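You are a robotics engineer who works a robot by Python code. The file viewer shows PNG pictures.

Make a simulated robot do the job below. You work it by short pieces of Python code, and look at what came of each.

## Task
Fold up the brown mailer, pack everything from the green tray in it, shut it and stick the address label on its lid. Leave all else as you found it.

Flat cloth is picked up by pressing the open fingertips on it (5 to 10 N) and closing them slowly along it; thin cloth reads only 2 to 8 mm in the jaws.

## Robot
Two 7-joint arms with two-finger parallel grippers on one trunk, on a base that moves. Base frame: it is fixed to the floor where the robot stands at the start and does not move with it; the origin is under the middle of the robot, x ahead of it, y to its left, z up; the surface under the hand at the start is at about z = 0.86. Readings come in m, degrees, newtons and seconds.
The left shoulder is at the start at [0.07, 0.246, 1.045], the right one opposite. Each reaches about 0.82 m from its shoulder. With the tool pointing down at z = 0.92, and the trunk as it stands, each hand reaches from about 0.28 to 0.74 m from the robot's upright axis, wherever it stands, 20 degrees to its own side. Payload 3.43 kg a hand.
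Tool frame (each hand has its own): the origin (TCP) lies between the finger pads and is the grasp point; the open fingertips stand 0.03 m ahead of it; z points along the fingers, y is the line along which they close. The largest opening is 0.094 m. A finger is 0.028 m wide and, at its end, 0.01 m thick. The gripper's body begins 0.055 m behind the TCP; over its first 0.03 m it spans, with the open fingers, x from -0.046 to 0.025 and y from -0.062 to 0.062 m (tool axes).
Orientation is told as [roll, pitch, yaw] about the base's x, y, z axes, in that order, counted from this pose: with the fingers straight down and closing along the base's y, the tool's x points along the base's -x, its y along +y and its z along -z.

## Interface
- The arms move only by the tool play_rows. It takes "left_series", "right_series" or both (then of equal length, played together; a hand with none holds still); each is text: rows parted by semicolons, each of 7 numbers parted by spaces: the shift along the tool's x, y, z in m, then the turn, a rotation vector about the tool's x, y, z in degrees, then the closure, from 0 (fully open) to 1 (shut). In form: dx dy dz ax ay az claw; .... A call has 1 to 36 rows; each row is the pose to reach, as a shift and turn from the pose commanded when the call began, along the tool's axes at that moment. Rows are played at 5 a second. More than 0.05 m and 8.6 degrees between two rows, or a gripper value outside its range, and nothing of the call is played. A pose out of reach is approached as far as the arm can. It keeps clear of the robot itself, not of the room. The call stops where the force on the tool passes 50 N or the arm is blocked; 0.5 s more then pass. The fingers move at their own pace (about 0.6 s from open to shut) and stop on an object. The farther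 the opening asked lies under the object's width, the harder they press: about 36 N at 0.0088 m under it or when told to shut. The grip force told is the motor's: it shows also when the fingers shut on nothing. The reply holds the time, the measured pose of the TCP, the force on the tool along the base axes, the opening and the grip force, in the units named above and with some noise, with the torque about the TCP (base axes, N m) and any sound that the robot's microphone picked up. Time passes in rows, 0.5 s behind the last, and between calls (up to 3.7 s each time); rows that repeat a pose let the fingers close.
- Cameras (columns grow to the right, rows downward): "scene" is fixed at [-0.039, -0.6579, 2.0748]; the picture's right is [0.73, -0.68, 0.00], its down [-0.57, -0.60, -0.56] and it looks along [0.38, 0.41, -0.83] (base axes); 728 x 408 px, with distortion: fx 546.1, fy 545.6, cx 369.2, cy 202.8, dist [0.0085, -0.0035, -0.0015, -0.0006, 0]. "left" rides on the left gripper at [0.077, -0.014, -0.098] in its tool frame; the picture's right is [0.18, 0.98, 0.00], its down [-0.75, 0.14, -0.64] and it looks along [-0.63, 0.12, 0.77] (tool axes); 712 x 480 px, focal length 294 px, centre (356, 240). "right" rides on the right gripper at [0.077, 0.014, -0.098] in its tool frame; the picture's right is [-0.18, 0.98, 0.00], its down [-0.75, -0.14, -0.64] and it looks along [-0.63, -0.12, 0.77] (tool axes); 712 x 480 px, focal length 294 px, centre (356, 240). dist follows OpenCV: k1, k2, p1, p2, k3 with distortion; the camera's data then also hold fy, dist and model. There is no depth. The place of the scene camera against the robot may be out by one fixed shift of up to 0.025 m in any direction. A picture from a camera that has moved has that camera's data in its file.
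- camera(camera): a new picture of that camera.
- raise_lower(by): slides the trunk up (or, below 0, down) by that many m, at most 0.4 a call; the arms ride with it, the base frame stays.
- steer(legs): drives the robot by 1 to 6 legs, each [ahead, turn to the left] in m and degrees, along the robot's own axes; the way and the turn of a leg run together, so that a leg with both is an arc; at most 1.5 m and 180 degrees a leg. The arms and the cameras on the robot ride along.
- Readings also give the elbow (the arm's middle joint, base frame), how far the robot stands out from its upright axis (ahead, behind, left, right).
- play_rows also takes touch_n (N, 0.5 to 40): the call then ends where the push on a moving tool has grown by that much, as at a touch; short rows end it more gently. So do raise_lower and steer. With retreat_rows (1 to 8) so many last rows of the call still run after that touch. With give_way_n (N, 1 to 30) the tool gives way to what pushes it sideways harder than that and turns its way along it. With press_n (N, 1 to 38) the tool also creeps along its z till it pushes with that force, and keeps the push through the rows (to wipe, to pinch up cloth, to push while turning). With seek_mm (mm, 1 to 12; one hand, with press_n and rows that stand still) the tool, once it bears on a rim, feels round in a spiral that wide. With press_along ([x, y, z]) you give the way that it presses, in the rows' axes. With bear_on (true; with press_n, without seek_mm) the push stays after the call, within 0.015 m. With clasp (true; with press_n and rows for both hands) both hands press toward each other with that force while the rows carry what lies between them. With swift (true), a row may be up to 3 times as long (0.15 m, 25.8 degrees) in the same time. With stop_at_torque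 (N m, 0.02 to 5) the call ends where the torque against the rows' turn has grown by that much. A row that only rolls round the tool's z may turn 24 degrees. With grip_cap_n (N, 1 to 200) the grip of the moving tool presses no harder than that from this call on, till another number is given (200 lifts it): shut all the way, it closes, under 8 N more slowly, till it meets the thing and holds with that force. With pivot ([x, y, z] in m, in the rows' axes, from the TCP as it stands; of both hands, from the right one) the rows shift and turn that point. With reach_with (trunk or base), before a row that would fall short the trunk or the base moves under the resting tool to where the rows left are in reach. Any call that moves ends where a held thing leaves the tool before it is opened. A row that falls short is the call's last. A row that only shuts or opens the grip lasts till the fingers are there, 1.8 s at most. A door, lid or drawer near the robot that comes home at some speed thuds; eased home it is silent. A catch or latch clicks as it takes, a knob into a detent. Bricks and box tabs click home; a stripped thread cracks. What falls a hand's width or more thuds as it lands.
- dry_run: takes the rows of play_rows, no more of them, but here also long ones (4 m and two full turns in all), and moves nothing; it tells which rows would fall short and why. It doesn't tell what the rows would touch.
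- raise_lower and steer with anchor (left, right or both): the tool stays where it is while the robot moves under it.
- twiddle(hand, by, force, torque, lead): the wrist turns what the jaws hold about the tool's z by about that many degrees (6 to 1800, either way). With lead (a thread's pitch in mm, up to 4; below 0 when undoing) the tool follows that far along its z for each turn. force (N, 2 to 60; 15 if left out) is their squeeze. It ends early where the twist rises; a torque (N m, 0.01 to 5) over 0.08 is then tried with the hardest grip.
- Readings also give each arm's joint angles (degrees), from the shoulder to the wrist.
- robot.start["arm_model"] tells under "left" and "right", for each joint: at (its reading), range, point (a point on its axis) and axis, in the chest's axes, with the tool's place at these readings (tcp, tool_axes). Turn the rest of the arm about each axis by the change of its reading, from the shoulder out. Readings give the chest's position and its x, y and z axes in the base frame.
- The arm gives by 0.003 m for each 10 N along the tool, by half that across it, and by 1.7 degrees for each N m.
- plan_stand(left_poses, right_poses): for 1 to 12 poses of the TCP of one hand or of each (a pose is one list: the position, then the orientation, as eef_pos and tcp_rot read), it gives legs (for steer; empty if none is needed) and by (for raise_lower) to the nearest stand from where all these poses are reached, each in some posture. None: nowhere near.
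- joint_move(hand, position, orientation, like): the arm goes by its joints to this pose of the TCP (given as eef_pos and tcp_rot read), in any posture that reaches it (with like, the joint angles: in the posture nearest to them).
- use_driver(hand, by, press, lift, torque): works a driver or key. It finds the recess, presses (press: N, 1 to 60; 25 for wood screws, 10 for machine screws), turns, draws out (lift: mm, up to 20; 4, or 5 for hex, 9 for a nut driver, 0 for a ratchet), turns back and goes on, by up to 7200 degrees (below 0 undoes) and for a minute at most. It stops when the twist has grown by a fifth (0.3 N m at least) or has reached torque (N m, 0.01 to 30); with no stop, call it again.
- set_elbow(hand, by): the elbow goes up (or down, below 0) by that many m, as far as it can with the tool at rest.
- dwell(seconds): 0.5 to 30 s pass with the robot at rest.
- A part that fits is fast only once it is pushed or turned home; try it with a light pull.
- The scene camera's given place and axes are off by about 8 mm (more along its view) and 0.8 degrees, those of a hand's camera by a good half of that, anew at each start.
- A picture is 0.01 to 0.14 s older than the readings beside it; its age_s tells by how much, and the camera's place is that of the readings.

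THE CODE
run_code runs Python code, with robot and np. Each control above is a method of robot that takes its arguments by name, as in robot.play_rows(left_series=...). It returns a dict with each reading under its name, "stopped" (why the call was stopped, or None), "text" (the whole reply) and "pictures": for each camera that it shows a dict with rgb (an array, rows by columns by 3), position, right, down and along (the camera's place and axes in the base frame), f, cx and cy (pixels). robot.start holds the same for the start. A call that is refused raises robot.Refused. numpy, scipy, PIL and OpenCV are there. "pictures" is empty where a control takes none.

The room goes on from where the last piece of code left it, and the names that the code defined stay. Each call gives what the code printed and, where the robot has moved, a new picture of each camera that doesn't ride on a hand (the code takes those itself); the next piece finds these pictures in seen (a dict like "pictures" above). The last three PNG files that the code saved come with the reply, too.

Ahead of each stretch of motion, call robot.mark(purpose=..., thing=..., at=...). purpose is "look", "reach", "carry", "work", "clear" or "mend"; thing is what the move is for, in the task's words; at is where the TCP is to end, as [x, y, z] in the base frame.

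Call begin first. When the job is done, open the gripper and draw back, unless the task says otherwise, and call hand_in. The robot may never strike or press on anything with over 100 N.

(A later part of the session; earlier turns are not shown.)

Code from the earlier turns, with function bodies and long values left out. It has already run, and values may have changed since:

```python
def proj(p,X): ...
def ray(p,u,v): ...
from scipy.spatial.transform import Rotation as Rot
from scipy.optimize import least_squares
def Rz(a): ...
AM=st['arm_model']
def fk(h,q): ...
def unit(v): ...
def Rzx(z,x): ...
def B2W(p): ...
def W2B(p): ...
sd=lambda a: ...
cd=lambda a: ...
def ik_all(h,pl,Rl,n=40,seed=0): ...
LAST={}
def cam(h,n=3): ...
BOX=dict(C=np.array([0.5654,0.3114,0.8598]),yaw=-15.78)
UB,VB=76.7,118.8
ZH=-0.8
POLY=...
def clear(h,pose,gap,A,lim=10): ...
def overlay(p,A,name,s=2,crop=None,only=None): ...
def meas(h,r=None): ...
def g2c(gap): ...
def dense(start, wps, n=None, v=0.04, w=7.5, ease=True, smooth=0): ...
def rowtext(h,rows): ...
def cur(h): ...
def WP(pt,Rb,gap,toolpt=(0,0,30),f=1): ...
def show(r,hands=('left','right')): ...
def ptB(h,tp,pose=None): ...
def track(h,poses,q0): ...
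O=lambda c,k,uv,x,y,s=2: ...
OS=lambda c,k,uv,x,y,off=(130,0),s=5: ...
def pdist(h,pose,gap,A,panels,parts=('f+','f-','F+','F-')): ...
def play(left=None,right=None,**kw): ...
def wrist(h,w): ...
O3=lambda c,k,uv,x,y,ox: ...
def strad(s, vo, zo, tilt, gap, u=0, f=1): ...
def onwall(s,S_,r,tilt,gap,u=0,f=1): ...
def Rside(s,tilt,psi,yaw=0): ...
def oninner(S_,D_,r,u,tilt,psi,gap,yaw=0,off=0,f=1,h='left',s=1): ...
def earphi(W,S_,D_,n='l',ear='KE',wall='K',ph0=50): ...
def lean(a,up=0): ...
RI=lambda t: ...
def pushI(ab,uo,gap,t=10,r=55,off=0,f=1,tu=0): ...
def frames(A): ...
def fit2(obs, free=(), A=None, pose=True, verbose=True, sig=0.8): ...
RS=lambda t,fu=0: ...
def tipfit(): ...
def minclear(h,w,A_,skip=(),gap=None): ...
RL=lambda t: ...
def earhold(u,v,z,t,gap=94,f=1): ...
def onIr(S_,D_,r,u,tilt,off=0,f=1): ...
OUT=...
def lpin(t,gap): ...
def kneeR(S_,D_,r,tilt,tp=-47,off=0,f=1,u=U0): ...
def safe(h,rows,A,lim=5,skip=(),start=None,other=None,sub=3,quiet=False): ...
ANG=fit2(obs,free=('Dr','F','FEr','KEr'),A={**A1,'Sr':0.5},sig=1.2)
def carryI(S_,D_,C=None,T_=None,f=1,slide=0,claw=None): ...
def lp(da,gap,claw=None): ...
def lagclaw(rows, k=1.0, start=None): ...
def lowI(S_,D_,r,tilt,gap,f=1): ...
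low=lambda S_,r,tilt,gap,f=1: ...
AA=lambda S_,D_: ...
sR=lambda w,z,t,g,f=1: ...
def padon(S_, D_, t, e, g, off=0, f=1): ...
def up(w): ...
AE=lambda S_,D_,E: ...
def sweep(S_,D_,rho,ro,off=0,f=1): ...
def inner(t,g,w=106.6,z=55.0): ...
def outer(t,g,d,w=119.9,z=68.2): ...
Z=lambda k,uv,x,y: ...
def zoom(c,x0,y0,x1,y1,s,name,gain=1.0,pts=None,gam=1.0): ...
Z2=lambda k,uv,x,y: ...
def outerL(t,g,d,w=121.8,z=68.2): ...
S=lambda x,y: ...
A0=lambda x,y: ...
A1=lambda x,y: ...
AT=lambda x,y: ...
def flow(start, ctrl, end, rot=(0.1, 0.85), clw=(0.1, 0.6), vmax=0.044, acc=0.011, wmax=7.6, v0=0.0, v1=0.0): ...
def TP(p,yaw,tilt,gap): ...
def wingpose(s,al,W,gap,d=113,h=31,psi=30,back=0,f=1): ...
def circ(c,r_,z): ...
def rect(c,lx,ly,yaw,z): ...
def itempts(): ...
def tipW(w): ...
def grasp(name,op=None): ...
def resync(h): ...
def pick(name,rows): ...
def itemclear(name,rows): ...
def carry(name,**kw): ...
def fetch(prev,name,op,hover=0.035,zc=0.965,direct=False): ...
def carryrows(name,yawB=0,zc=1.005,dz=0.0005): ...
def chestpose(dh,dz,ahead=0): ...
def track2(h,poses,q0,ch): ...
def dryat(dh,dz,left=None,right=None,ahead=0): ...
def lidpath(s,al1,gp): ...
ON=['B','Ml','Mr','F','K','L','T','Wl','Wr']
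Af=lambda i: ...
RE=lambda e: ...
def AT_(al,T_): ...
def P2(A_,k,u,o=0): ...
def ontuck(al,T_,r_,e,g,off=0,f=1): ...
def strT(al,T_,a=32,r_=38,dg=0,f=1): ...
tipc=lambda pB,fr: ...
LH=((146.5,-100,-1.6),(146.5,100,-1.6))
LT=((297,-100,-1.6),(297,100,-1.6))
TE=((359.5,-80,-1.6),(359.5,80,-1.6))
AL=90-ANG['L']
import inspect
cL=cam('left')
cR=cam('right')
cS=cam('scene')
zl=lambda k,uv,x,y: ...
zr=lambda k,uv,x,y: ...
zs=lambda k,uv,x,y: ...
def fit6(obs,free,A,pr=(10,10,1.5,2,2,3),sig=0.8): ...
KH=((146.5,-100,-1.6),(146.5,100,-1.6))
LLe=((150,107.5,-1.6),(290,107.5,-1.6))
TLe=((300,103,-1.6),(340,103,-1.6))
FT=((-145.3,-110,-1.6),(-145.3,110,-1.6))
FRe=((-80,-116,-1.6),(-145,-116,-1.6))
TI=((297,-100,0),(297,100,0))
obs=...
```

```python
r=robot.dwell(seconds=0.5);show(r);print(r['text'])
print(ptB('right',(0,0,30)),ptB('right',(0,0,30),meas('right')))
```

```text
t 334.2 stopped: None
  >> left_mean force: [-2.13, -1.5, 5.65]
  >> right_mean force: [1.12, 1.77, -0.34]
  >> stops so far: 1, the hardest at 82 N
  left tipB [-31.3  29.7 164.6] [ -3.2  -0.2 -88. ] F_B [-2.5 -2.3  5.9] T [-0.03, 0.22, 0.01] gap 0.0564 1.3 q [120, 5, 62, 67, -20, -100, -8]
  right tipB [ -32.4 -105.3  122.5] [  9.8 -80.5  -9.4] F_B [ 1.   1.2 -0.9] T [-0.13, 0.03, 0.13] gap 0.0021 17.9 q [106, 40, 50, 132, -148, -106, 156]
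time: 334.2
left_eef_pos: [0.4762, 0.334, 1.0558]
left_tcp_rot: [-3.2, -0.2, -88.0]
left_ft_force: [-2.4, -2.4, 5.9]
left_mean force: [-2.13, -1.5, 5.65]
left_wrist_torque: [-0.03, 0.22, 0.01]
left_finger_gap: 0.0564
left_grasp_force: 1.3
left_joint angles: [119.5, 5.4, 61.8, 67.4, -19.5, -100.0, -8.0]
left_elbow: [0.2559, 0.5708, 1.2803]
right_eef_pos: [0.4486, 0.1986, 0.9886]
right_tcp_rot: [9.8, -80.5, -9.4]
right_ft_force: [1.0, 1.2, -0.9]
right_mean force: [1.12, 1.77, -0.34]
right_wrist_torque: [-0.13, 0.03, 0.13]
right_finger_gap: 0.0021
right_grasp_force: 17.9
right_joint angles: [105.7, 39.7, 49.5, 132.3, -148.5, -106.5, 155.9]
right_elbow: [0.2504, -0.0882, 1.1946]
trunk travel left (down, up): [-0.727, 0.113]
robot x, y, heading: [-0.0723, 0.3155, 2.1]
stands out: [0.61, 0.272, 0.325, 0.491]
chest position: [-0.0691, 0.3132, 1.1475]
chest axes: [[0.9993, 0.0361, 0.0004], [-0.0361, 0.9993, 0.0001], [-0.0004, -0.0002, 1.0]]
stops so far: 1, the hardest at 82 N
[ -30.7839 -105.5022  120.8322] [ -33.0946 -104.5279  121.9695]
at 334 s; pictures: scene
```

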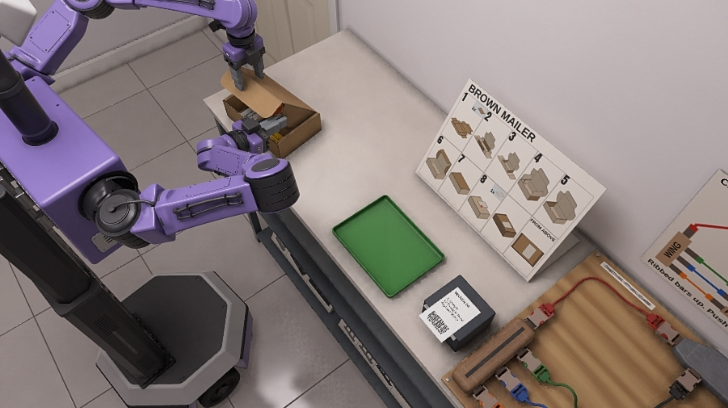

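```python
obs2=[o for i,o in enumerate(obs) if i not in (2,3)]
A=fit2(obs2,('L','T'),AT_(AL,69),sig=1.2)
AL=round(90-A['L'],1);Tn=A['T'];ANG['L']=A['L'];print(AL,Tn)
mL=meas('left');Tf=frames(AT_(AL,Tn))
for nm,tp,k in (('front',(0,-28.2,30),'T'),('rear',(0,28.2,30),'L')):
    q=np.linalg.inv(Tf[k])@np.r_[ptB('left',tp,mL),1];print(nm,ptB('left',tp,mL).round(1),q[:3].round(1),q[0]-297)
print(ptB('left',(0,0,30)),ptB('left',(0,0,30),mL))
for T_ in (76,80,90,100,106,110):
    w,e,g=strT(AL,T_,35,33);print(T_,e,g,W2B(w[0]+0.03*w[1][:,2]).round(1))
```

```text
d [-1.1  0.6  1.2] box {'C': array([0.5058, 0.3059, 0.8612]), 'yaw': 3.2492481065693264} {'L': 43.0, 'T': 69.7} res [0.9 0.5 1.9 0.7 0.1 0.6 0.4 0.9 0.7 0.1 0.6 0.5 0.1 0.7 1.  2.1 0.  0.3 0.4 1.  0.9 0.9 0.4 1.7 0.4]
47.0 69.7
front [-58.   30.4 166.4] [331.5  30.4  -1.5] 34.47697467271388
rear [ -1.7  29.2 163.3] [268.9  29.2  -7.7] -28.07260952465134
[-29.4141  29.9824 160.5925] [-29.8745  29.8103 164.8451]
76 100.3 54.6 [-28.3  30.  158.9]
80 98.4 53.1 [-27.8  30.  157.9]
90 93.6 49.2 [-26.1  30.  155.6]
100 89.0 45.0 [-24.   30.  153.6]
106 86.2 42.2 [-22.6  30.  152.6]
110 84.3 40.3 [-21.6  30.  152. ]
at 334 s; pictures: none, as the robot has not moved
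```

```python
def RH(yaw,tilt,side):
    z=np.array([cd(yaw)*cd(tilt),sd(yaw)*cd(tilt),-sd(tilt)]);x=side*np.array([-sd(yaw),cd(yaw),0]);return np.c_[x,np.cross(z,x),z]
def HP(tip,yaw,tilt,side,gap):
    R=RH(yaw,tilt,side);return (np.array(tip)-0.03*R[:,2],R,g2c(gap))
p0,R0_,c0=cur('right');RB=Rz(BOX['yaw'])
w1=(p0+RB@np.array([-0.035,-0.004,0]),R0_,g2c(16));w2=(p0+RB@np.array([-0.045,-0.08,0.0]),R0_,g2c(16))
print(robot.dry_run(right_series=rowtext('right',[w1,w2]))['text'])
for side in (1,-1):
  for yw in (-6.5,-25):
    for tl in (0,15):
        pre=HP((0.33,-0.15,1.0),yw/2,tl,side,30);g=HP((0.368,-0.456,0.933),yw,tl,side,30)
        print(side,yw,tl,wrist('right',g),robot.dry_run(right_series=rowtext('right',[w1,w2,pre,g]))['text'][:330])
AMr=robot.start['arm_model']['right'];print(AMr)
```

```text
right hand would fall short: row 2 (row 2: joint 4, 5 at its end (1 is at the shoulder); short by 0.005 m and 0.0 degrees; the last pose is in reach with the trunk moved by 0.05 m; with reach_with the robot looks for a place from which the rows are in reach)
1 -6.5 0 (array([ 0.19, -0.75, -0.21]), 0.56) right hand would fall short: row 2, 3, 4 (row 2: joint 4, 5 at its end (1 is at the shoulder); short by 0.005 m and 0.0 degrees; another posture of the arm reaches the last pose; with reach_with the robot looks for a place from which the rows are in reach)
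1 -6.5 15 (array([ 0.2 , -0.75, -0.16]), 0.55) right hand would fall short: row 2, 3, 4 (row 2: joint 4, 5 at its end (1 is at the shoulder); short by 0.005 m and 0.0 degrees; another posture of the arm reaches the last pose; with reach_with the robot looks for a place from which the rows are in reach)
1 -25 0 (array([ 0.21, -0.68, -0.21]), 0.51) right hand would fall short: row 2, 3, 4 (row 2: joint 4, 5 at its end (1 is at the shoulder); short by 0.005 m and 0.0 degrees; another posture of the arm reaches the last pose; with reach_with the robot looks for a place from which the rows are in reach)
1 -25 15 (array([ 0.22, -0.69, -0.16]), 0.49) right hand would fall short: row 2, 3, 4 (row 2: joint 4, 5 at its end (1 is at the shoulder); short by 0.005 m and 0.0 degrees; another posture of the arm reaches the last pose; with reach_with the robot looks for a place from which the rows are in reach)
-1 -6.5 0 (array([ 0.19, -0.75, -0.21]), 0.56) right hand would fall short: row 2, 3, 4 (row 2: joint 4, 5 at its end (1 is at the shoulder); short by 0.005 m and 0.0 degrees; another posture of the arm reaches the last pose; with reach_with the robot looks for a place from which the rows are in reach)
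-1 -6.5 15 (array([ 0.2 , -0.75, -0.16]), 0.55) right hand would fall short: row 2, 3, 4 (row 2: joint 4, 5 at its end (1 is at the shoulder); short by 0.005 m and 0.0 degrees; another posture of the arm reaches the last pose; with reach_with the robot looks for a place from which the rows are in reach)
-1 -25 0 (array([ 0.21, -0.68, -0.21]), 0.51) right hand would fall short: row 2, 3, 4 (row 2: joint 4, 5 at its end (1 is at the shoulder); short by 0.005 m and 0.0 degrees; another posture of the arm reaches the last pose; with reach_with the robot looks for a place from which the rows are in reach)
-1 -25 15 (array([ 0.22, -0.69, -0.16]), 0.49) right hand would fall short: row 2, 3, 4 (row 2: joint 4, 5 at its end (1 is at the shoulder); short by 0.005 m and 0.0 degrees; another posture of the arm reaches the last pose; with reach_with the robot looks for a place from which the rows are in reach)
{'at': [156.14, 52.06, 45.57, 111.64, 91.88, 110.13, -171.23], 'range': [[-66.0, 170.0], [-23.0, 147.0], [-147.0, 147.0], [2.0, 144.0], [-164.0, 164.0], [-164.0, 164.0], [-172.0, 172.0]], 'point': [[0.0699, -0.177, 0.0001], [0.0699, -0.2462, 0.0001], [0.0915, -0.3147, 0.049], [0.1676, -0.4615, 0.1698], [0.2605, -0.4036, 0.1887], [0.4231, -0.2446, 0.1906], [0.4231, -0.2446, 0.1356]], 'axis': [[0.0, -1.0, 0.0001], [0.9146, 0.0, -0.4044], [0.2487, -0.7886, 0.5624], [-0.4298, 0.4305, 0.7937], [0.7151, 0.699, 0.0081], [-0.1316, 0.8561, -0.4998], [0.0, 0.0004, -1.0]], 'slides': [False, False, False, False, False, False, False], 'tcp': [0.4231, -0.2446, 0.0006], 'tool_axes': [[-1.0, 0.0005, 0.0], [0.0005, 1.0, 0.0004], [0.0, 0.0004, -1.0]]}
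at 334 s; pictures: scene
```

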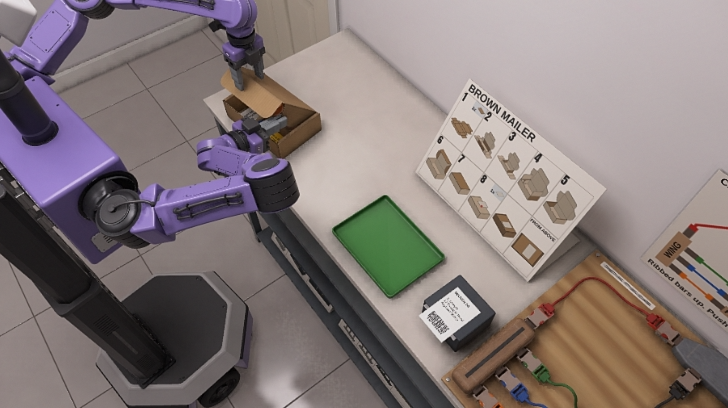

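```python
def sols(h,w,n=24,ch=None):
    ch=ch or chestpose(0,0);S_=ik_all(h,ch[1].T@(w[0]-ch[0]),ch[1].T@w[1],n);rg=np.array(AM[h]['range']);out={}
    for q in S_:
        m=np.minimum(q-rg[:,0],rg[:,1]-q).min();k=(q[5]>0)
        if m>out.get(k,(0,))[0]: out[k]=(round(m),np.round(q).astype(int).tolist(),np.round(ch[0]+ch[1]@fk(h,q)[2][3],2).tolist())
    return list(out.values())
for side in (1,-1):
    for tl in (0,20):
        print('side',side,'tilt',tl)
        print('  pinch',sols('right',HP((0.368,-0.456,0.933),-6.5,tl,side,30)))
        print('  mid  ',sols('right',HP((0.42,-0.1,1.0),0,tl,side,30)))
        print('  place',sols('right',HP(B2W((-40,-8,85)),3,tl,side,30)))
```

```text
side 1 tilt 0
  pinch [(45, [86, 48, -49, 63, -62, 119, 104], [0.19, -0.15, 1.12]), (44, [92, 103, 46, 63, 75, -60, -34], [-0.03, -0.22, 1.13])]
  mid   [(9, [119, -5, -40, 135, -66, 137, 71], [0.27, 0.09, 1.27]), (4, [155, 41, -37, 135, 160, -96, -70], [0.12, -0.13, 1.33])]
  place [(27, [84, 23, 59, 117, -60, 123, -16], [0.29, -0.01, 1.11]), (27, [104, 6, 41, 117, -131, -127, -86], [0.3, 0.07, 1.2])]
side 1 tilt 20
  pinch [(57, [103, 45, -60, 71, -78, 103, 115], [0.2, -0.15, 1.18]), (38, [80, 109, 70, 71, 27, -36, -8], [-0.05, -0.21, 1.15])]
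  mid   [(4, [134, 137, 46, 140, 30, 44, -81], [-0.11, -0.15, 1.0]), (4, [132, 136, 46, 140, -128, -44, 124], [-0.11, -0.15, 1.0])]
  place [(21, [57, 32, 96, 123, -44, 108, -40], [0.23, -0.05, 1.01]), (21, [123, 4, 41, 123, -123, -93, -99], [0.27, 0.08, 1.29])]
side -1 tilt 0
  pinch [(43, [62, 36, -65, 63, -27, 121, -58], [0.2, -0.12, 1.03]), (27, [90, 103, 47, 63, 76, -60, 145], [-0.02, -0.22, 1.13])]
  mid   [(9, [112, -13, -44, 135, -60, 140, -101], [0.28, 0.12, 1.24]), (8, [161, 46, -39, 135, 156, -91, 104], [0.1, -0.15, 1.32])]
  place [(14, [72, 28, 70, 117, -66, 117, 158], [0.27, -0.03, 1.06]), (18, [113, -5, 34, 117, -121, -123, 105], [0.28, 0.12, 1.24])]
side -1 tilt 20
  pinch [(48, [79, 36, -71, 71, -56, 116, -56], [0.23, -0.11, 1.1]), (18, [149, 129, 56, 71, -56, -54, -138], [-0.05, -0.17, 1.0])]
  mid   [(4, [136, 138, 44, 140, 30, 46, 96], [-0.11, -0.14, 0.99]), (4, [117, 127, 55, 140, -137, -35, -42], [-0.11, -0.18, 1.06])]
  place [(21, [71, 32, 84, 123, -38, 110, 150], [0.26, -0.05, 1.06]), (21, [127, -1, 39, 123, -121, -89, 84], [0.25, 0.1, 1.3])]
at 334 s; pictures: none, as the robot has not moved
```

```python
def rot_tip(w,dR):
    t=w[0]+0.03*w[1][:,2];R=dR@w[1];return (t-0.03*R[:,2],R,w[2])
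q0=LAST['right_joint angles']
for d,yw in (((-40,-55,0),0),((-35,-70,-5),0),((-30,-75,0),8),((-30,-90,0),15),((-35,-60,0),10)):
    w2=rot_tip((p0+RB@np.array(d)/1000,R0_,g2c(16)),Rz(yw))
    print(d,yw,wrist('right',w2),track('right',[w1,w2],q0)[-1],robot.dry_run(right_series=rowtext('right',[w1,w2]))['text'][:150])
Aw=AT_(AL,74);Aw['Wr']=88
print(clear('right',(p0,R0_),16,Aw,15));print(clear('right',w1[:2],16,Aw,15));print(clear('right',w1[:2],16,{**Aw,'T':80},15))
```

```text
(-40, -55, 0) 0 (array([ 0.29, -0.18, -0.13]), 0.26) ([113, 51, 37, 142, -158, -104, 156], np.float64(0.0)) every row is in reach
(-35, -70, -5) 0 (array([ 0.29, -0.2 , -0.14]), 0.27) ([117, 52, 32, 141, -162, -101, 157], np.float64(0.0)) every row is in reach
(-30, -75, 0) 8 (array([ 0.3 , -0.23, -0.13]), 0.26) ([136, 37, 12, 142, -163, -91, 171], np.float64(29.4)) right hand would fall short: row 2 (row 2: joint 4, 5, 7 at its end (1 is at the shoulder); short by 0.011 m and 1.0 degrees; another posture of the a
(-30, -90, 0) 15 (array([ 0.3 , -0.27, -0.13]), 0.27) ([142, 38, 1, 143, -163, -82, 171], np.float64(107.7)) right hand would fall short: row 2 (row 2: joint 4, 5, 7 at its end (1 is at the shoulder); short by 0.041 m and 7.0 degrees; another posture of the a
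(-35, -60, 0) 10 (array([ 0.3 , -0.23, -0.13]), 0.26) ([135, 36, 13, 142, -163, -92, 171], np.float64(30.0)) right hand would fall short: row 2 (row 2: joint 4, 5, 7 at its end (1 is at the shoulder); short by 0.009 m and 2.0 degrees; another posture of the a
[(2.8, 'f-', 'Wr'), (5.9, 'F+', 'T'), (10.6, 'f+', 'Wr'), (13.5, 'F-', 'Wr')]
[(14.1, 'f+', 'T')]
[(9.3, 'f+', 'T')]
at 334 s; pictures: scene
```

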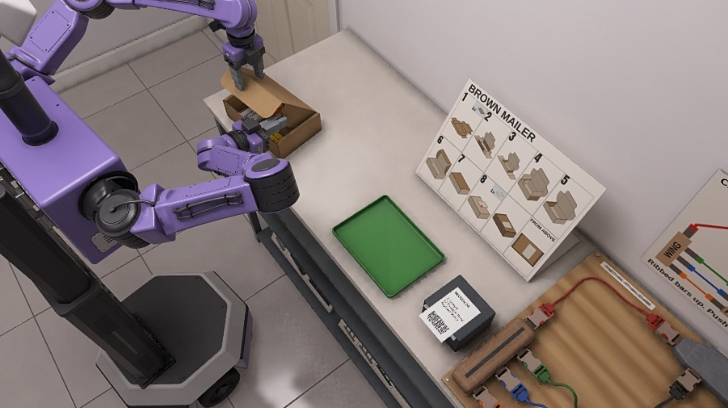

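```python
def dzw(w,dz,du=0): return (w[0]+Rz(BOX['yaw'])@np.array([du,0,dz])/1000,)+tuple(w[1:])
w2=(p0+RB@np.array([-0.038,-0.05,0.0]),R0_,g2c(16));s_=(p0,R0_,g2c(16))
rR=[s_,s_]+flow(s_,[p0+RB@np.array([-0.038,-0.002,0])],w2,vmax=0.02,acc=0.006)
wl,e,g=strT(46.3,81,33,34.5,0.5);wl=dzw(wl,-3.5);print(e,g,W2B(wl[0]+0.03*wl[1][:,2]))
rL=[cur('left')]*4+dense(cur('left'),[wl],n=len(rR)-4)
safe('right',rR,lambda i:{**AT_(47,70+11*max(0,i-3)/(len(rR)-4)),'Wr':88},lim=6,start=s_)
play(left=rL,right=rR,dry=True)
robot.mark(purpose='work',thing='tuck flap of the brown mailer',at=wl[0].round(4).tolist())
r=play(left=rL,right=rR)
cL=cam('left');cR=cam('right');cS=cam('scene');A=AT_(46.5,80)
overlay(cL,A,'l.png',2,only=ON);overlay(cR,A,'r.png',2,only=ON);overlay(cS,A,'s.png',5,(130,0,370,180),only=ON)
```

```text
94.7 52.4 [-29.9988  30.     153.1627]
9 rows [((2.8, np.float64(0.3), 16), ('f-', 'Wr'))]
dry 9 rows: every row is in reach
t 336.8 stopped: None
  >> stops so far: 1, the hardest at 82 N
  left tipB [-31.6  28.9 156.2] [ -4.7   0.2 -87. ] F_B [-2.4  0.5  2.2] T [0.02, 0.12, -0.01] gap 0.0519 0.6 q [118, 4, 61, 66, -18, -101, -8]
  right tipB [ -71.4 -155.3  122.3] [ 12.6 -80.8 -12.4] F_B [0.5 1.4 0. ] T [-0.01, 0.03, 0.01] gap 0.0162 0.2 q [111, 52, 39, 142, -158, -104, 155]
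  err left [-1.6 -0.2  2.6] [ 0.14  0.09 -0.27]
  err right [-1.5  0.4  0.7] [ 0.32 -0.07  0.01]
at 337 s; pictures: scene, l.png, r.png, s.png
```

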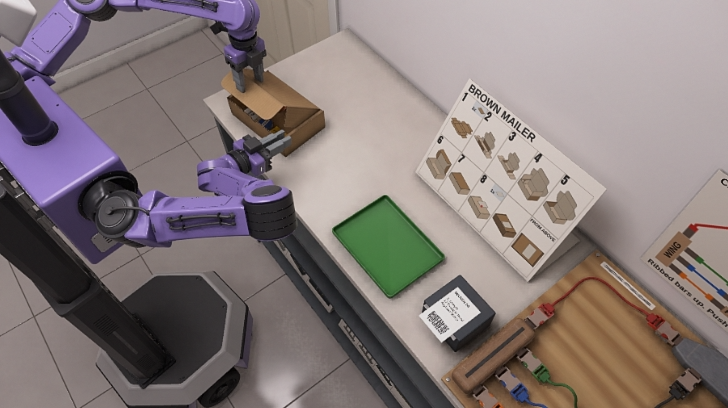

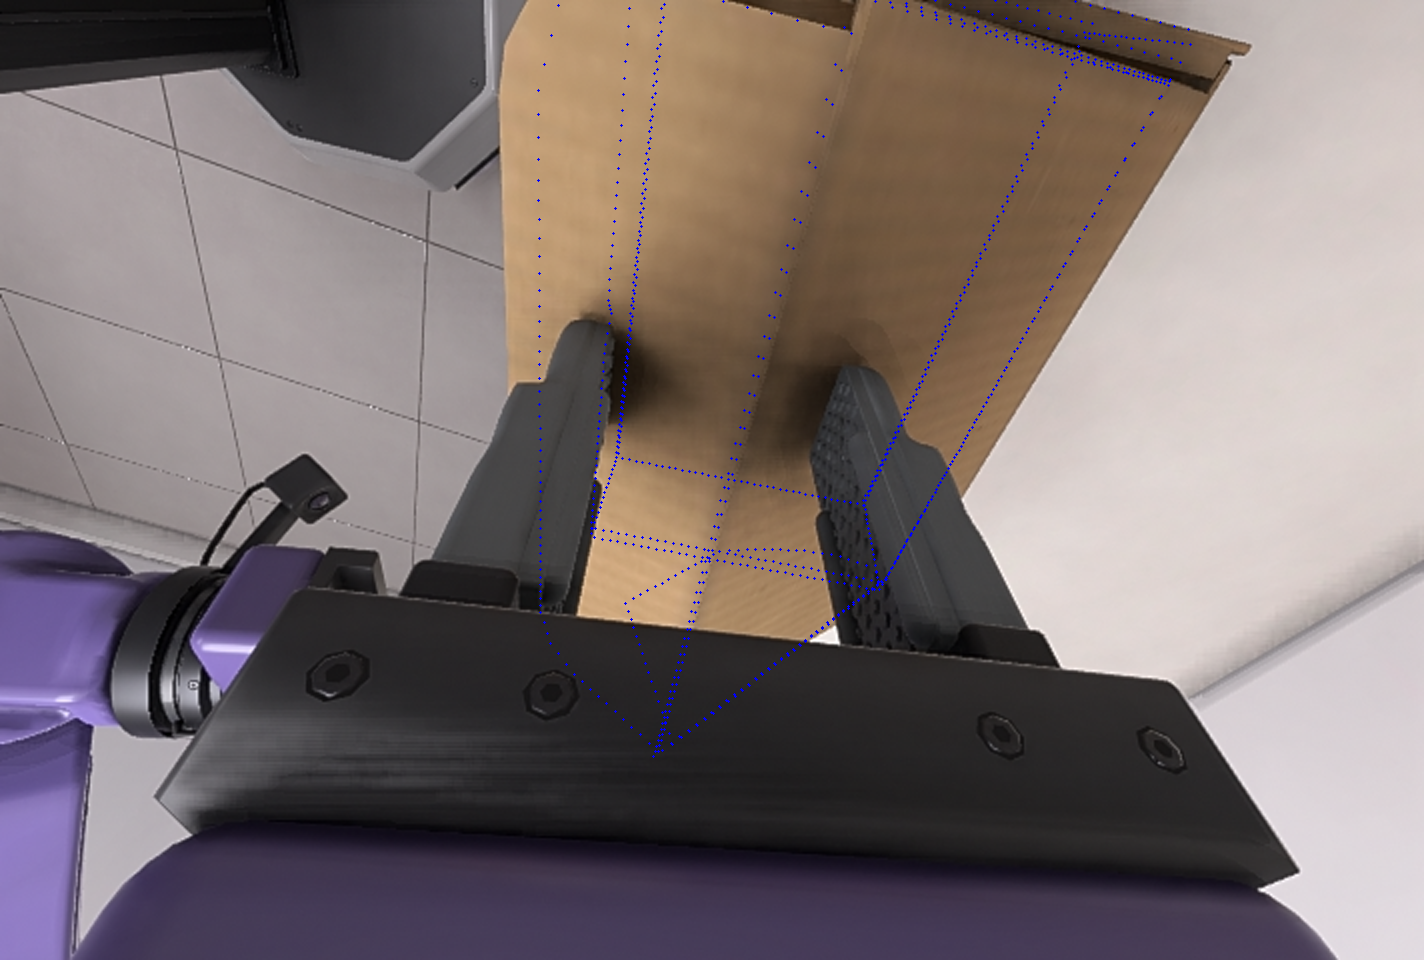

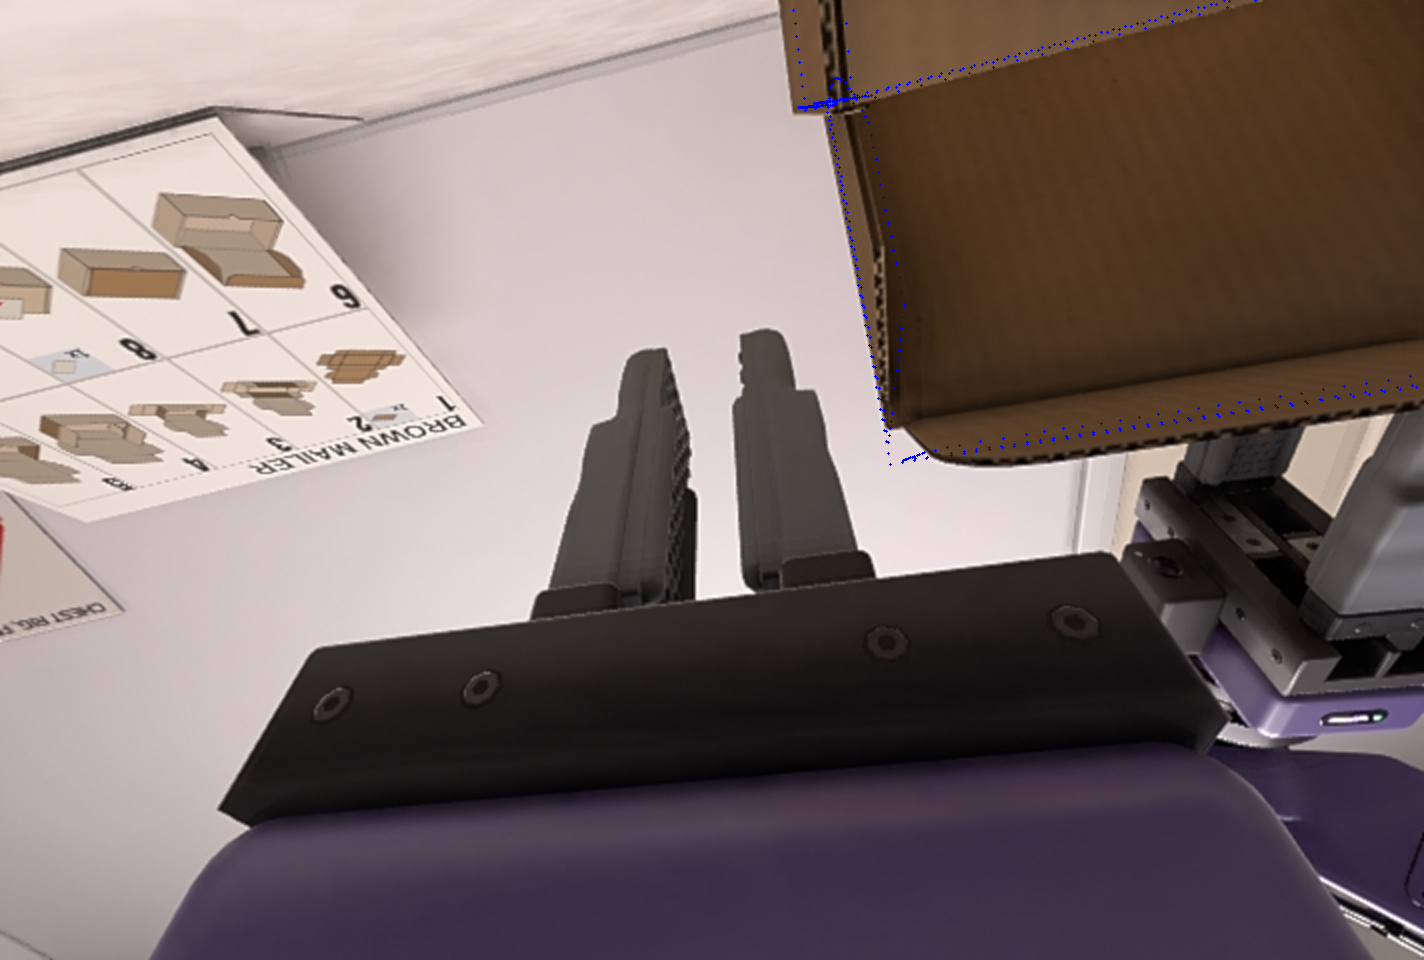

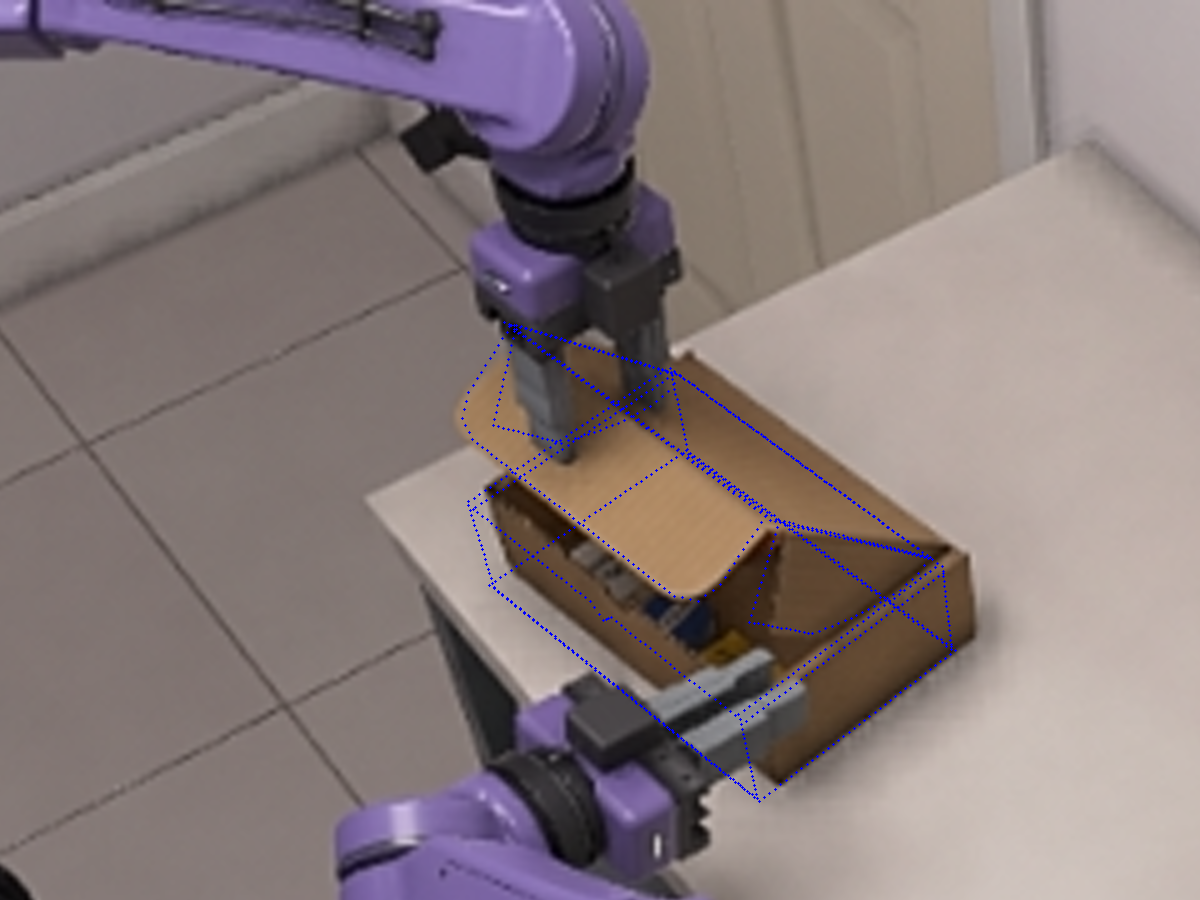

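```python
obs=[O(cL,'K',KH,1212,92),O(cL,'K',KH,968,494),O(cL,'L',LLe,960,14),O(cL,'L',LLe,1208,92),O(cL,'L',LT,853,50),O(cL,'L',LT,752,420),O(cL,'T',TE,501,110),O(cL,'T',TE,510,380),O(cL,'T',TLe,730,0),O(cL,'T',TLe,850,29),
 O(cR,'F',FT,870,103),O(cR,'F',FT,1255,2),O(cR,'L',TI,915,417),O(cR,'L',TI,1424,338),O(cR,'T',TE,1050,463),O(cR,'T',TE,1424,410),O(cR,'L',(297,-107.5,-1.6),888,428),
 OS(cS,'L',(297,-107.5,-1.6),778,533),OS(cS,'L',(146.5,-107.5,-1.6),948,545),OS(cS,'L',LH,700,367),OS(cS,'Sr',(77.5,-118.8,-1.6),975,636),OS(cS,'Sr',(77.5,-187.8,-1.6),968,553),OS(cS,'F',(-145.3,116,-1.6),487,487)]
A=fit2(obs,('L','T'),AT_(42,66),sig=1.0)
AL=round(90-A['L'],1);Tn=A['T'];print(AL,Tn)
def contacts(al,T_,gap=None):
    mL=meas('left');Tf=frames(AT_(al,T_));g=(gap or LAST['left_finger_gap']*1000)/2
    for nm,tp,k in (('front',(0,-g,30),'T'),('rear',(0,g,30),'L')):
        q=np.linalg.inv(Tf[k])@np.r_[ptB('left',tp,mL),1];print(nm,ptB('left',tp,mL).round(1),'from crease %.1f off surface %.1f'%(q[0]-297,-q[2]-1.6))
contacts(AL,Tn)
overlay(cL,A,'l.png',2,only=ON);overlay(cR,A,'r.png',2,only=ON);overlay(cS,A,'s.png',5,(130,0,370,180),only=ON)
```

```text
d [15.2  1.6 -0.1] box {'C': array([0.521 , 0.3075, 0.8612]), 'yaw': 3.14497794215365} {'L': 50.2, 'T': 55.2} res [2.4 0.1 1.8 0.8 0.1 0.5 0.3 0.4 0.3 0.1 1.  0.1 1.8 0.7 0.  0.  0.6 0.3 0.9 1.1 0.1 0.4 1. ]
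39.8 55.2
front [-72.8  29.2 157.9] from crease 34.7 off surface 1.0
rear [-21.1  29.  153.5] from crease -21.2 off surface 1.5
at 337 s; pictures: l.png, r.png, s.png
```

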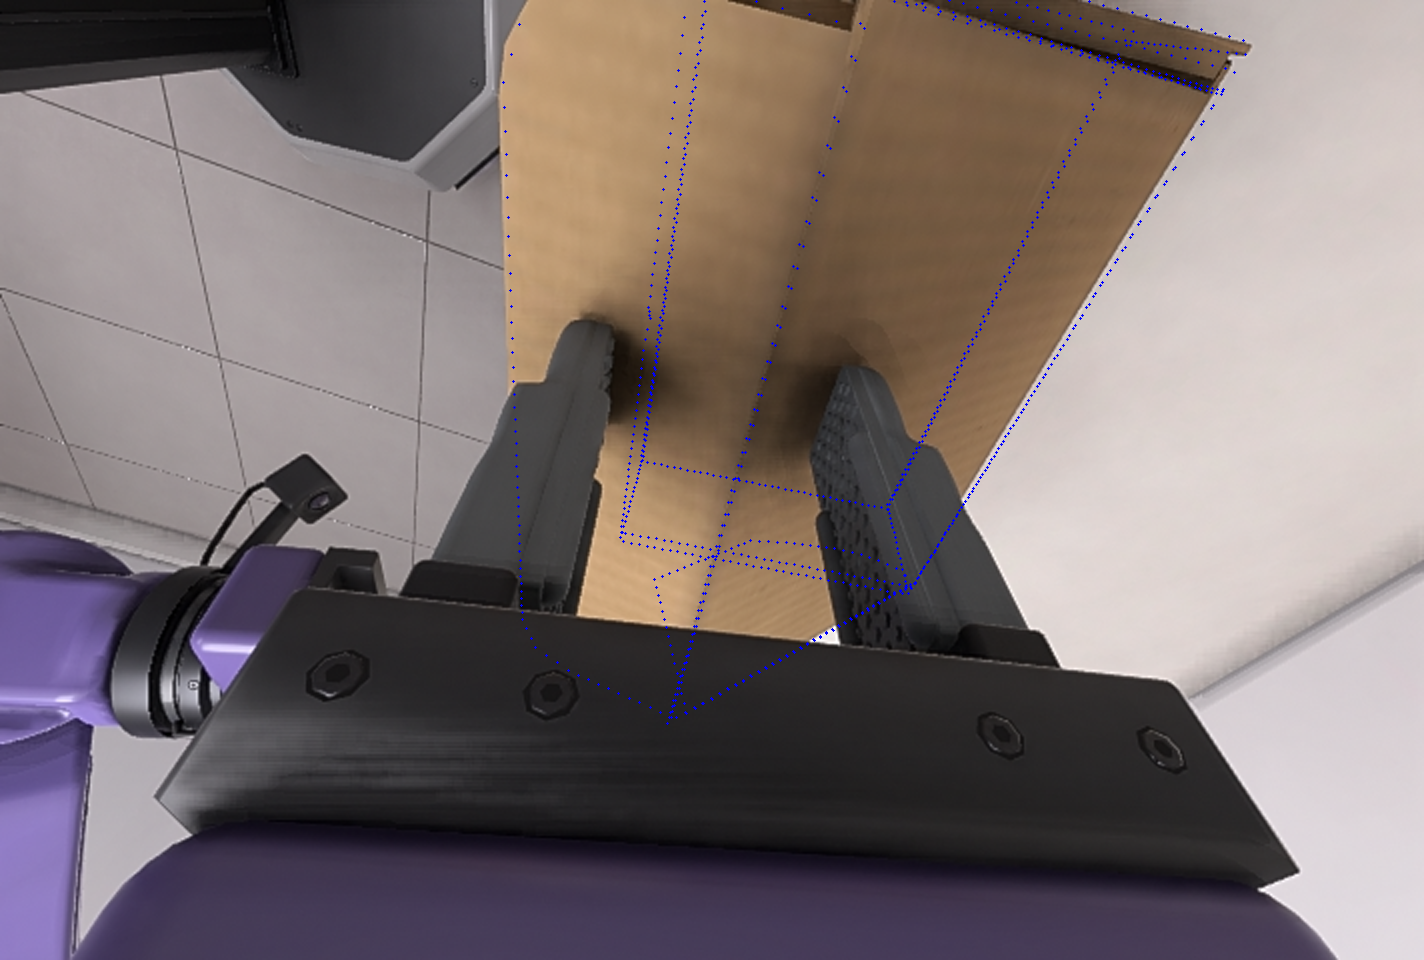

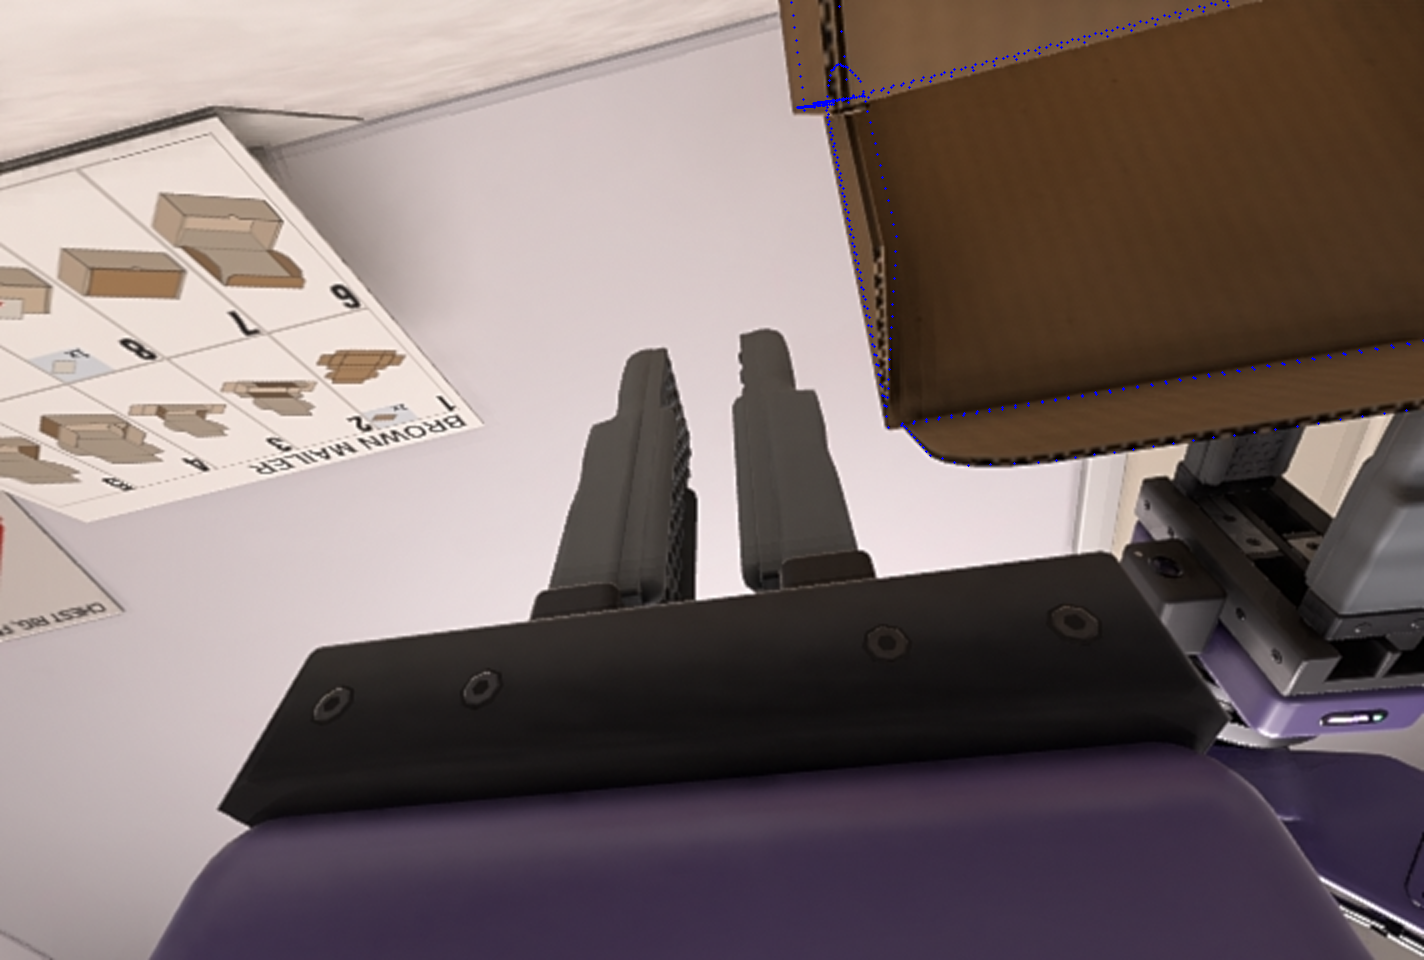

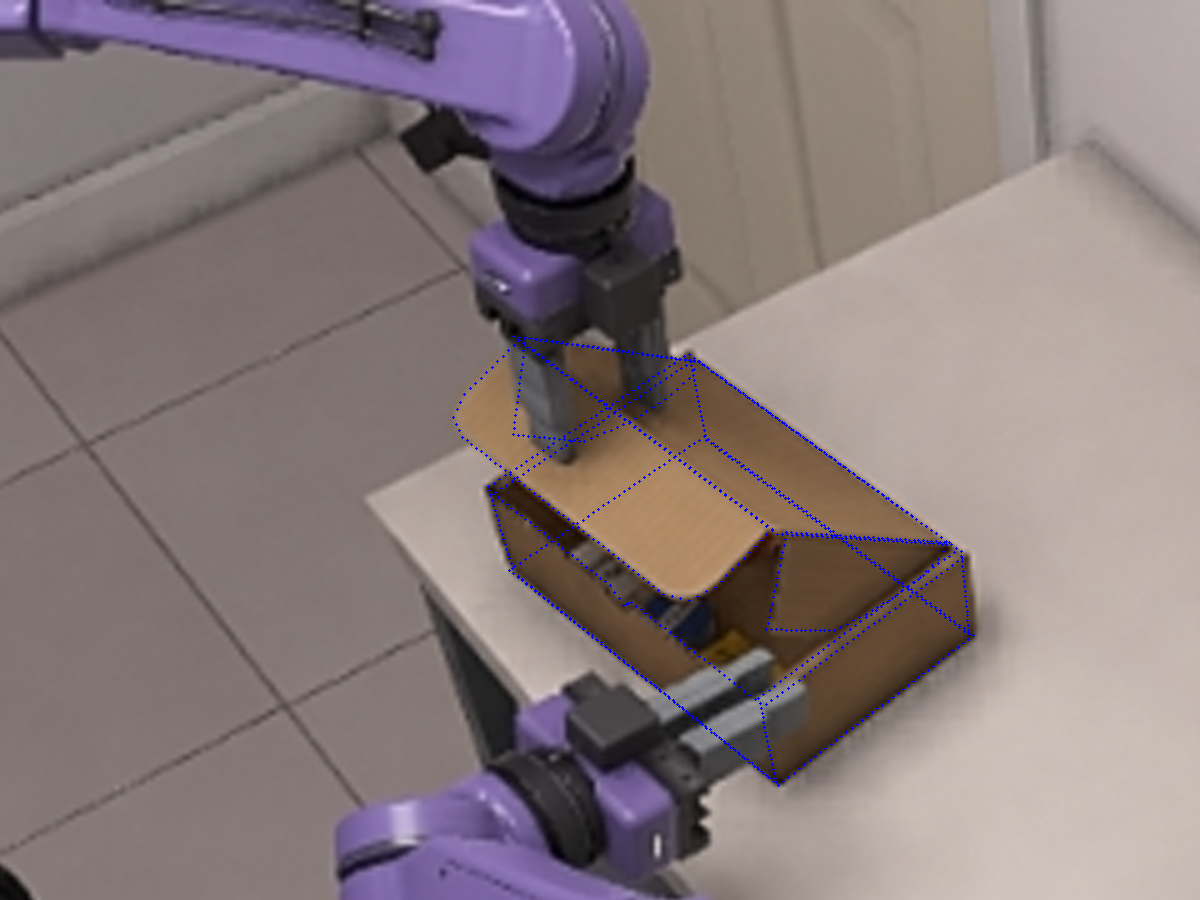

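```python
ANG['L']=A['L'];ANG['Wr']=88
def rim(dz,u=20,lean=15,gap=60,xc=-7):
    return WP((u,-120.4,69.6+dz),Rzx((0,sd(lean),-cd(lean)),(0,-cd(lean),-sd(lean))),gap,(xc,0,30))
An={**AT_(AL,Tn),'Wr':88}
print(clear('right',rim(0)[:2],60,An,12))
st=cur('right');end=rim(6)
print(W2B(st[0]),W2B(end[0]))
for ctrl in ([B2W((-70,-185,150)),B2W((10,-165,160))],[B2W((-50,-180,140)),B2W((20,-150,145))]):
  for rot in ((0.05,0.85),(0.0,0.75)):
    rows=flow(st,ctrl,end,rot=rot,clw=(0.3,0.8))
    safe('right',rows,An,lim=12);tr=track('right',rows,LAST['right_joint angles']);print(tr[2],tr[len(tr)//2],tr[-1],max(t[1] for t in tr))
    play(right=rows,dry=True)
```

```text
[(1.8, 'f+', 'Mr'), (1.8, 'f+', 'Sr'), (1.8, 'f-', 'Mr'), (1.8, 'f-', 'Sr'), (3.5, 'f+', 'Ir'), (3.5, 'f-', 'Ir'), (4.1, 'f+', 'Wr'), (5.6, 'f-', 'Wr'), (6.1, 'f-', 'KEr'), (8.7, 'f-', 'L'), (11.5, 'F+', 'Wr'), (11.9, 'f+', 'FEr')]
[-115.033  -154.8409  125.7508] [  20.     -134.9261  102.766 ]
18 rows [((4.5, np.float64(18.0), 60), ('f+', 'Wr')), ((5.9, np.float64(18.0), 60), ('f-', 'Wr')), ((7.2, np.float64(18.0), 60), ('f-', 'L')), ((7.6, np.float64(18.0), 60), ('f+', 'Mr')), ((7.6, np.float64(18.0), 60), ('f+', 'Sr')), ((7.6, np.float64(18.0), 60), ('f-', 'Mr')), ((7.6, np.float64(18.0), 60), ('f-', 'Sr')), ((9.2, np.float64(18.0), 60), ('f+', 'Ir'))]
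([139, 38, 17, 140, -163, -77, 157], np.float64(0.2)) ([153, 11, 0, 114, -115, 24, 43], np.float64(0.0)) ([127, -15, -13, 71, -161, 74, 52], np.float64(0.0)) 0.2
dry 18 rows: right hand would fall short: row 4, 5, 6 (row 4: joint 5, 7 at its end (1 is at the shoulder); short by 0.006 m and 4.0 degrees; another posture of the arm reaches the last pose; with reach_with the robot looks for a place from which the rows are in reach)
19 rows [((4.5, np.float64(19.0), 60), ('f+', 'Wr')), ((5.9, np.float64(19.0), 60), ('f-', 'Wr')), ((7.2, np.float64(19.0), 60), ('f-', 'L')), ((7.6, np.float64(19.0), 60), ('f+', 'Mr')), ((7.6, np.float64(19.0), 60), ('f+', 'Sr')), ((7.6, np.float64(19.0), 60), ('f-', 'Mr')), ((7.6, np.float64(19.0), 60), ('f-', 'Sr')), ((9.2, np.float64(19.0), 60), ('f+', 'Ir'))]
([145, 26, 11, 141, -163, -74, 166], np.float64(10.4)) ([153, 25, 7, 116, -152, 13, 75], np.float64(0.0)) ([127, -14, -12, 71, -163, 73, 53], np.float64(0.0)) 10.4
dry 19 rows: right hand would fall short: row 4, 5, 6, 7 (row 4: joint 5, 7 at its end (1 is at the shoulder); short by 0.009 m and 7.0 degrees; another posture of the arm reaches the last pose; with reach_with the robot looks for a place from which the rows are in reach)
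18 rows [((4.5, np.float64(18.0), 60), ('f+', 'Wr')), ((5.9, np.float64(18.0), 60), ('f-', 'Wr')), ((7.2, np.float64(18.0), 60), ('f-', 'L')), ((7.6, np.float64(18.0), 60), ('f+', 'Mr')), ((7.6, np.float64(18.0), 60), ('f+', 'Sr')), ((7.6, np.float64(18.0), 60), ('f-', 'Mr')), ((7.6, np.float64(18.0), 60), ('f-', 'Sr')), ((9.2, np.float64(18.0), 60), ('f+', 'Ir'))]
([137, 39, 19, 140, -163, -78, 155], np.float64(0.2)) ([125, 60, 48, 115, -78, -37, 3], np.float64(0.0)) ([109, 30, 59, 71, -30, -81, -39], np.float64(0.0)) 0.6
dry 18 rows: right hand would fall short: row 4, 5, 6 (row 4: joint 5, 7 at its end (1 is at the shoulder); short by 0.005 m and 4.0 degrees; another posture of the arm reaches the last pose; with reach_with the robot looks for a place from which the rows are in reach)
19 rows [((4.5, np.float64(19.0), 60), ('f+', 'Wr')), ((5.9, np.float64(19.0), 60), ('f-', 'Wr')), ((7.2, np.float64(19.0), 60), ('f-', 'L')), ((7.6, np.float64(19.0), 60), ('f+', 'Mr')), ((7.6, np.float64(19.0), 60), ('f+', 'Sr')), ((7.6, np.float64(19.0), 60), ('f-', 'Mr')), ((7.6, np.float64(19.0), 60), ('f-', 'Sr')), ((9.2, np.float64(19.0), 60), ('f+', 'Ir'))]
([144, 21, 10, 140, -163, -75, 171], np.float64(6.2)) ([152, 23, 7, 116, -139, 13, 64], np.float64(0.1)) ([127, -14, -12, 71, -163, 73, 53], np.float64(0.0)) 6.2
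dry 19 rows: right hand would fall short: row 4, 5, 6, 7 (row 4: joint 5, 7 at its end (1 is at the shoulder); short by 0.008 m and 7.0 degrees; another posture of the arm reaches the last pose; with reach_with the robot looks for a place from which the rows are in reach)
at 337 s; pictures: scene
```

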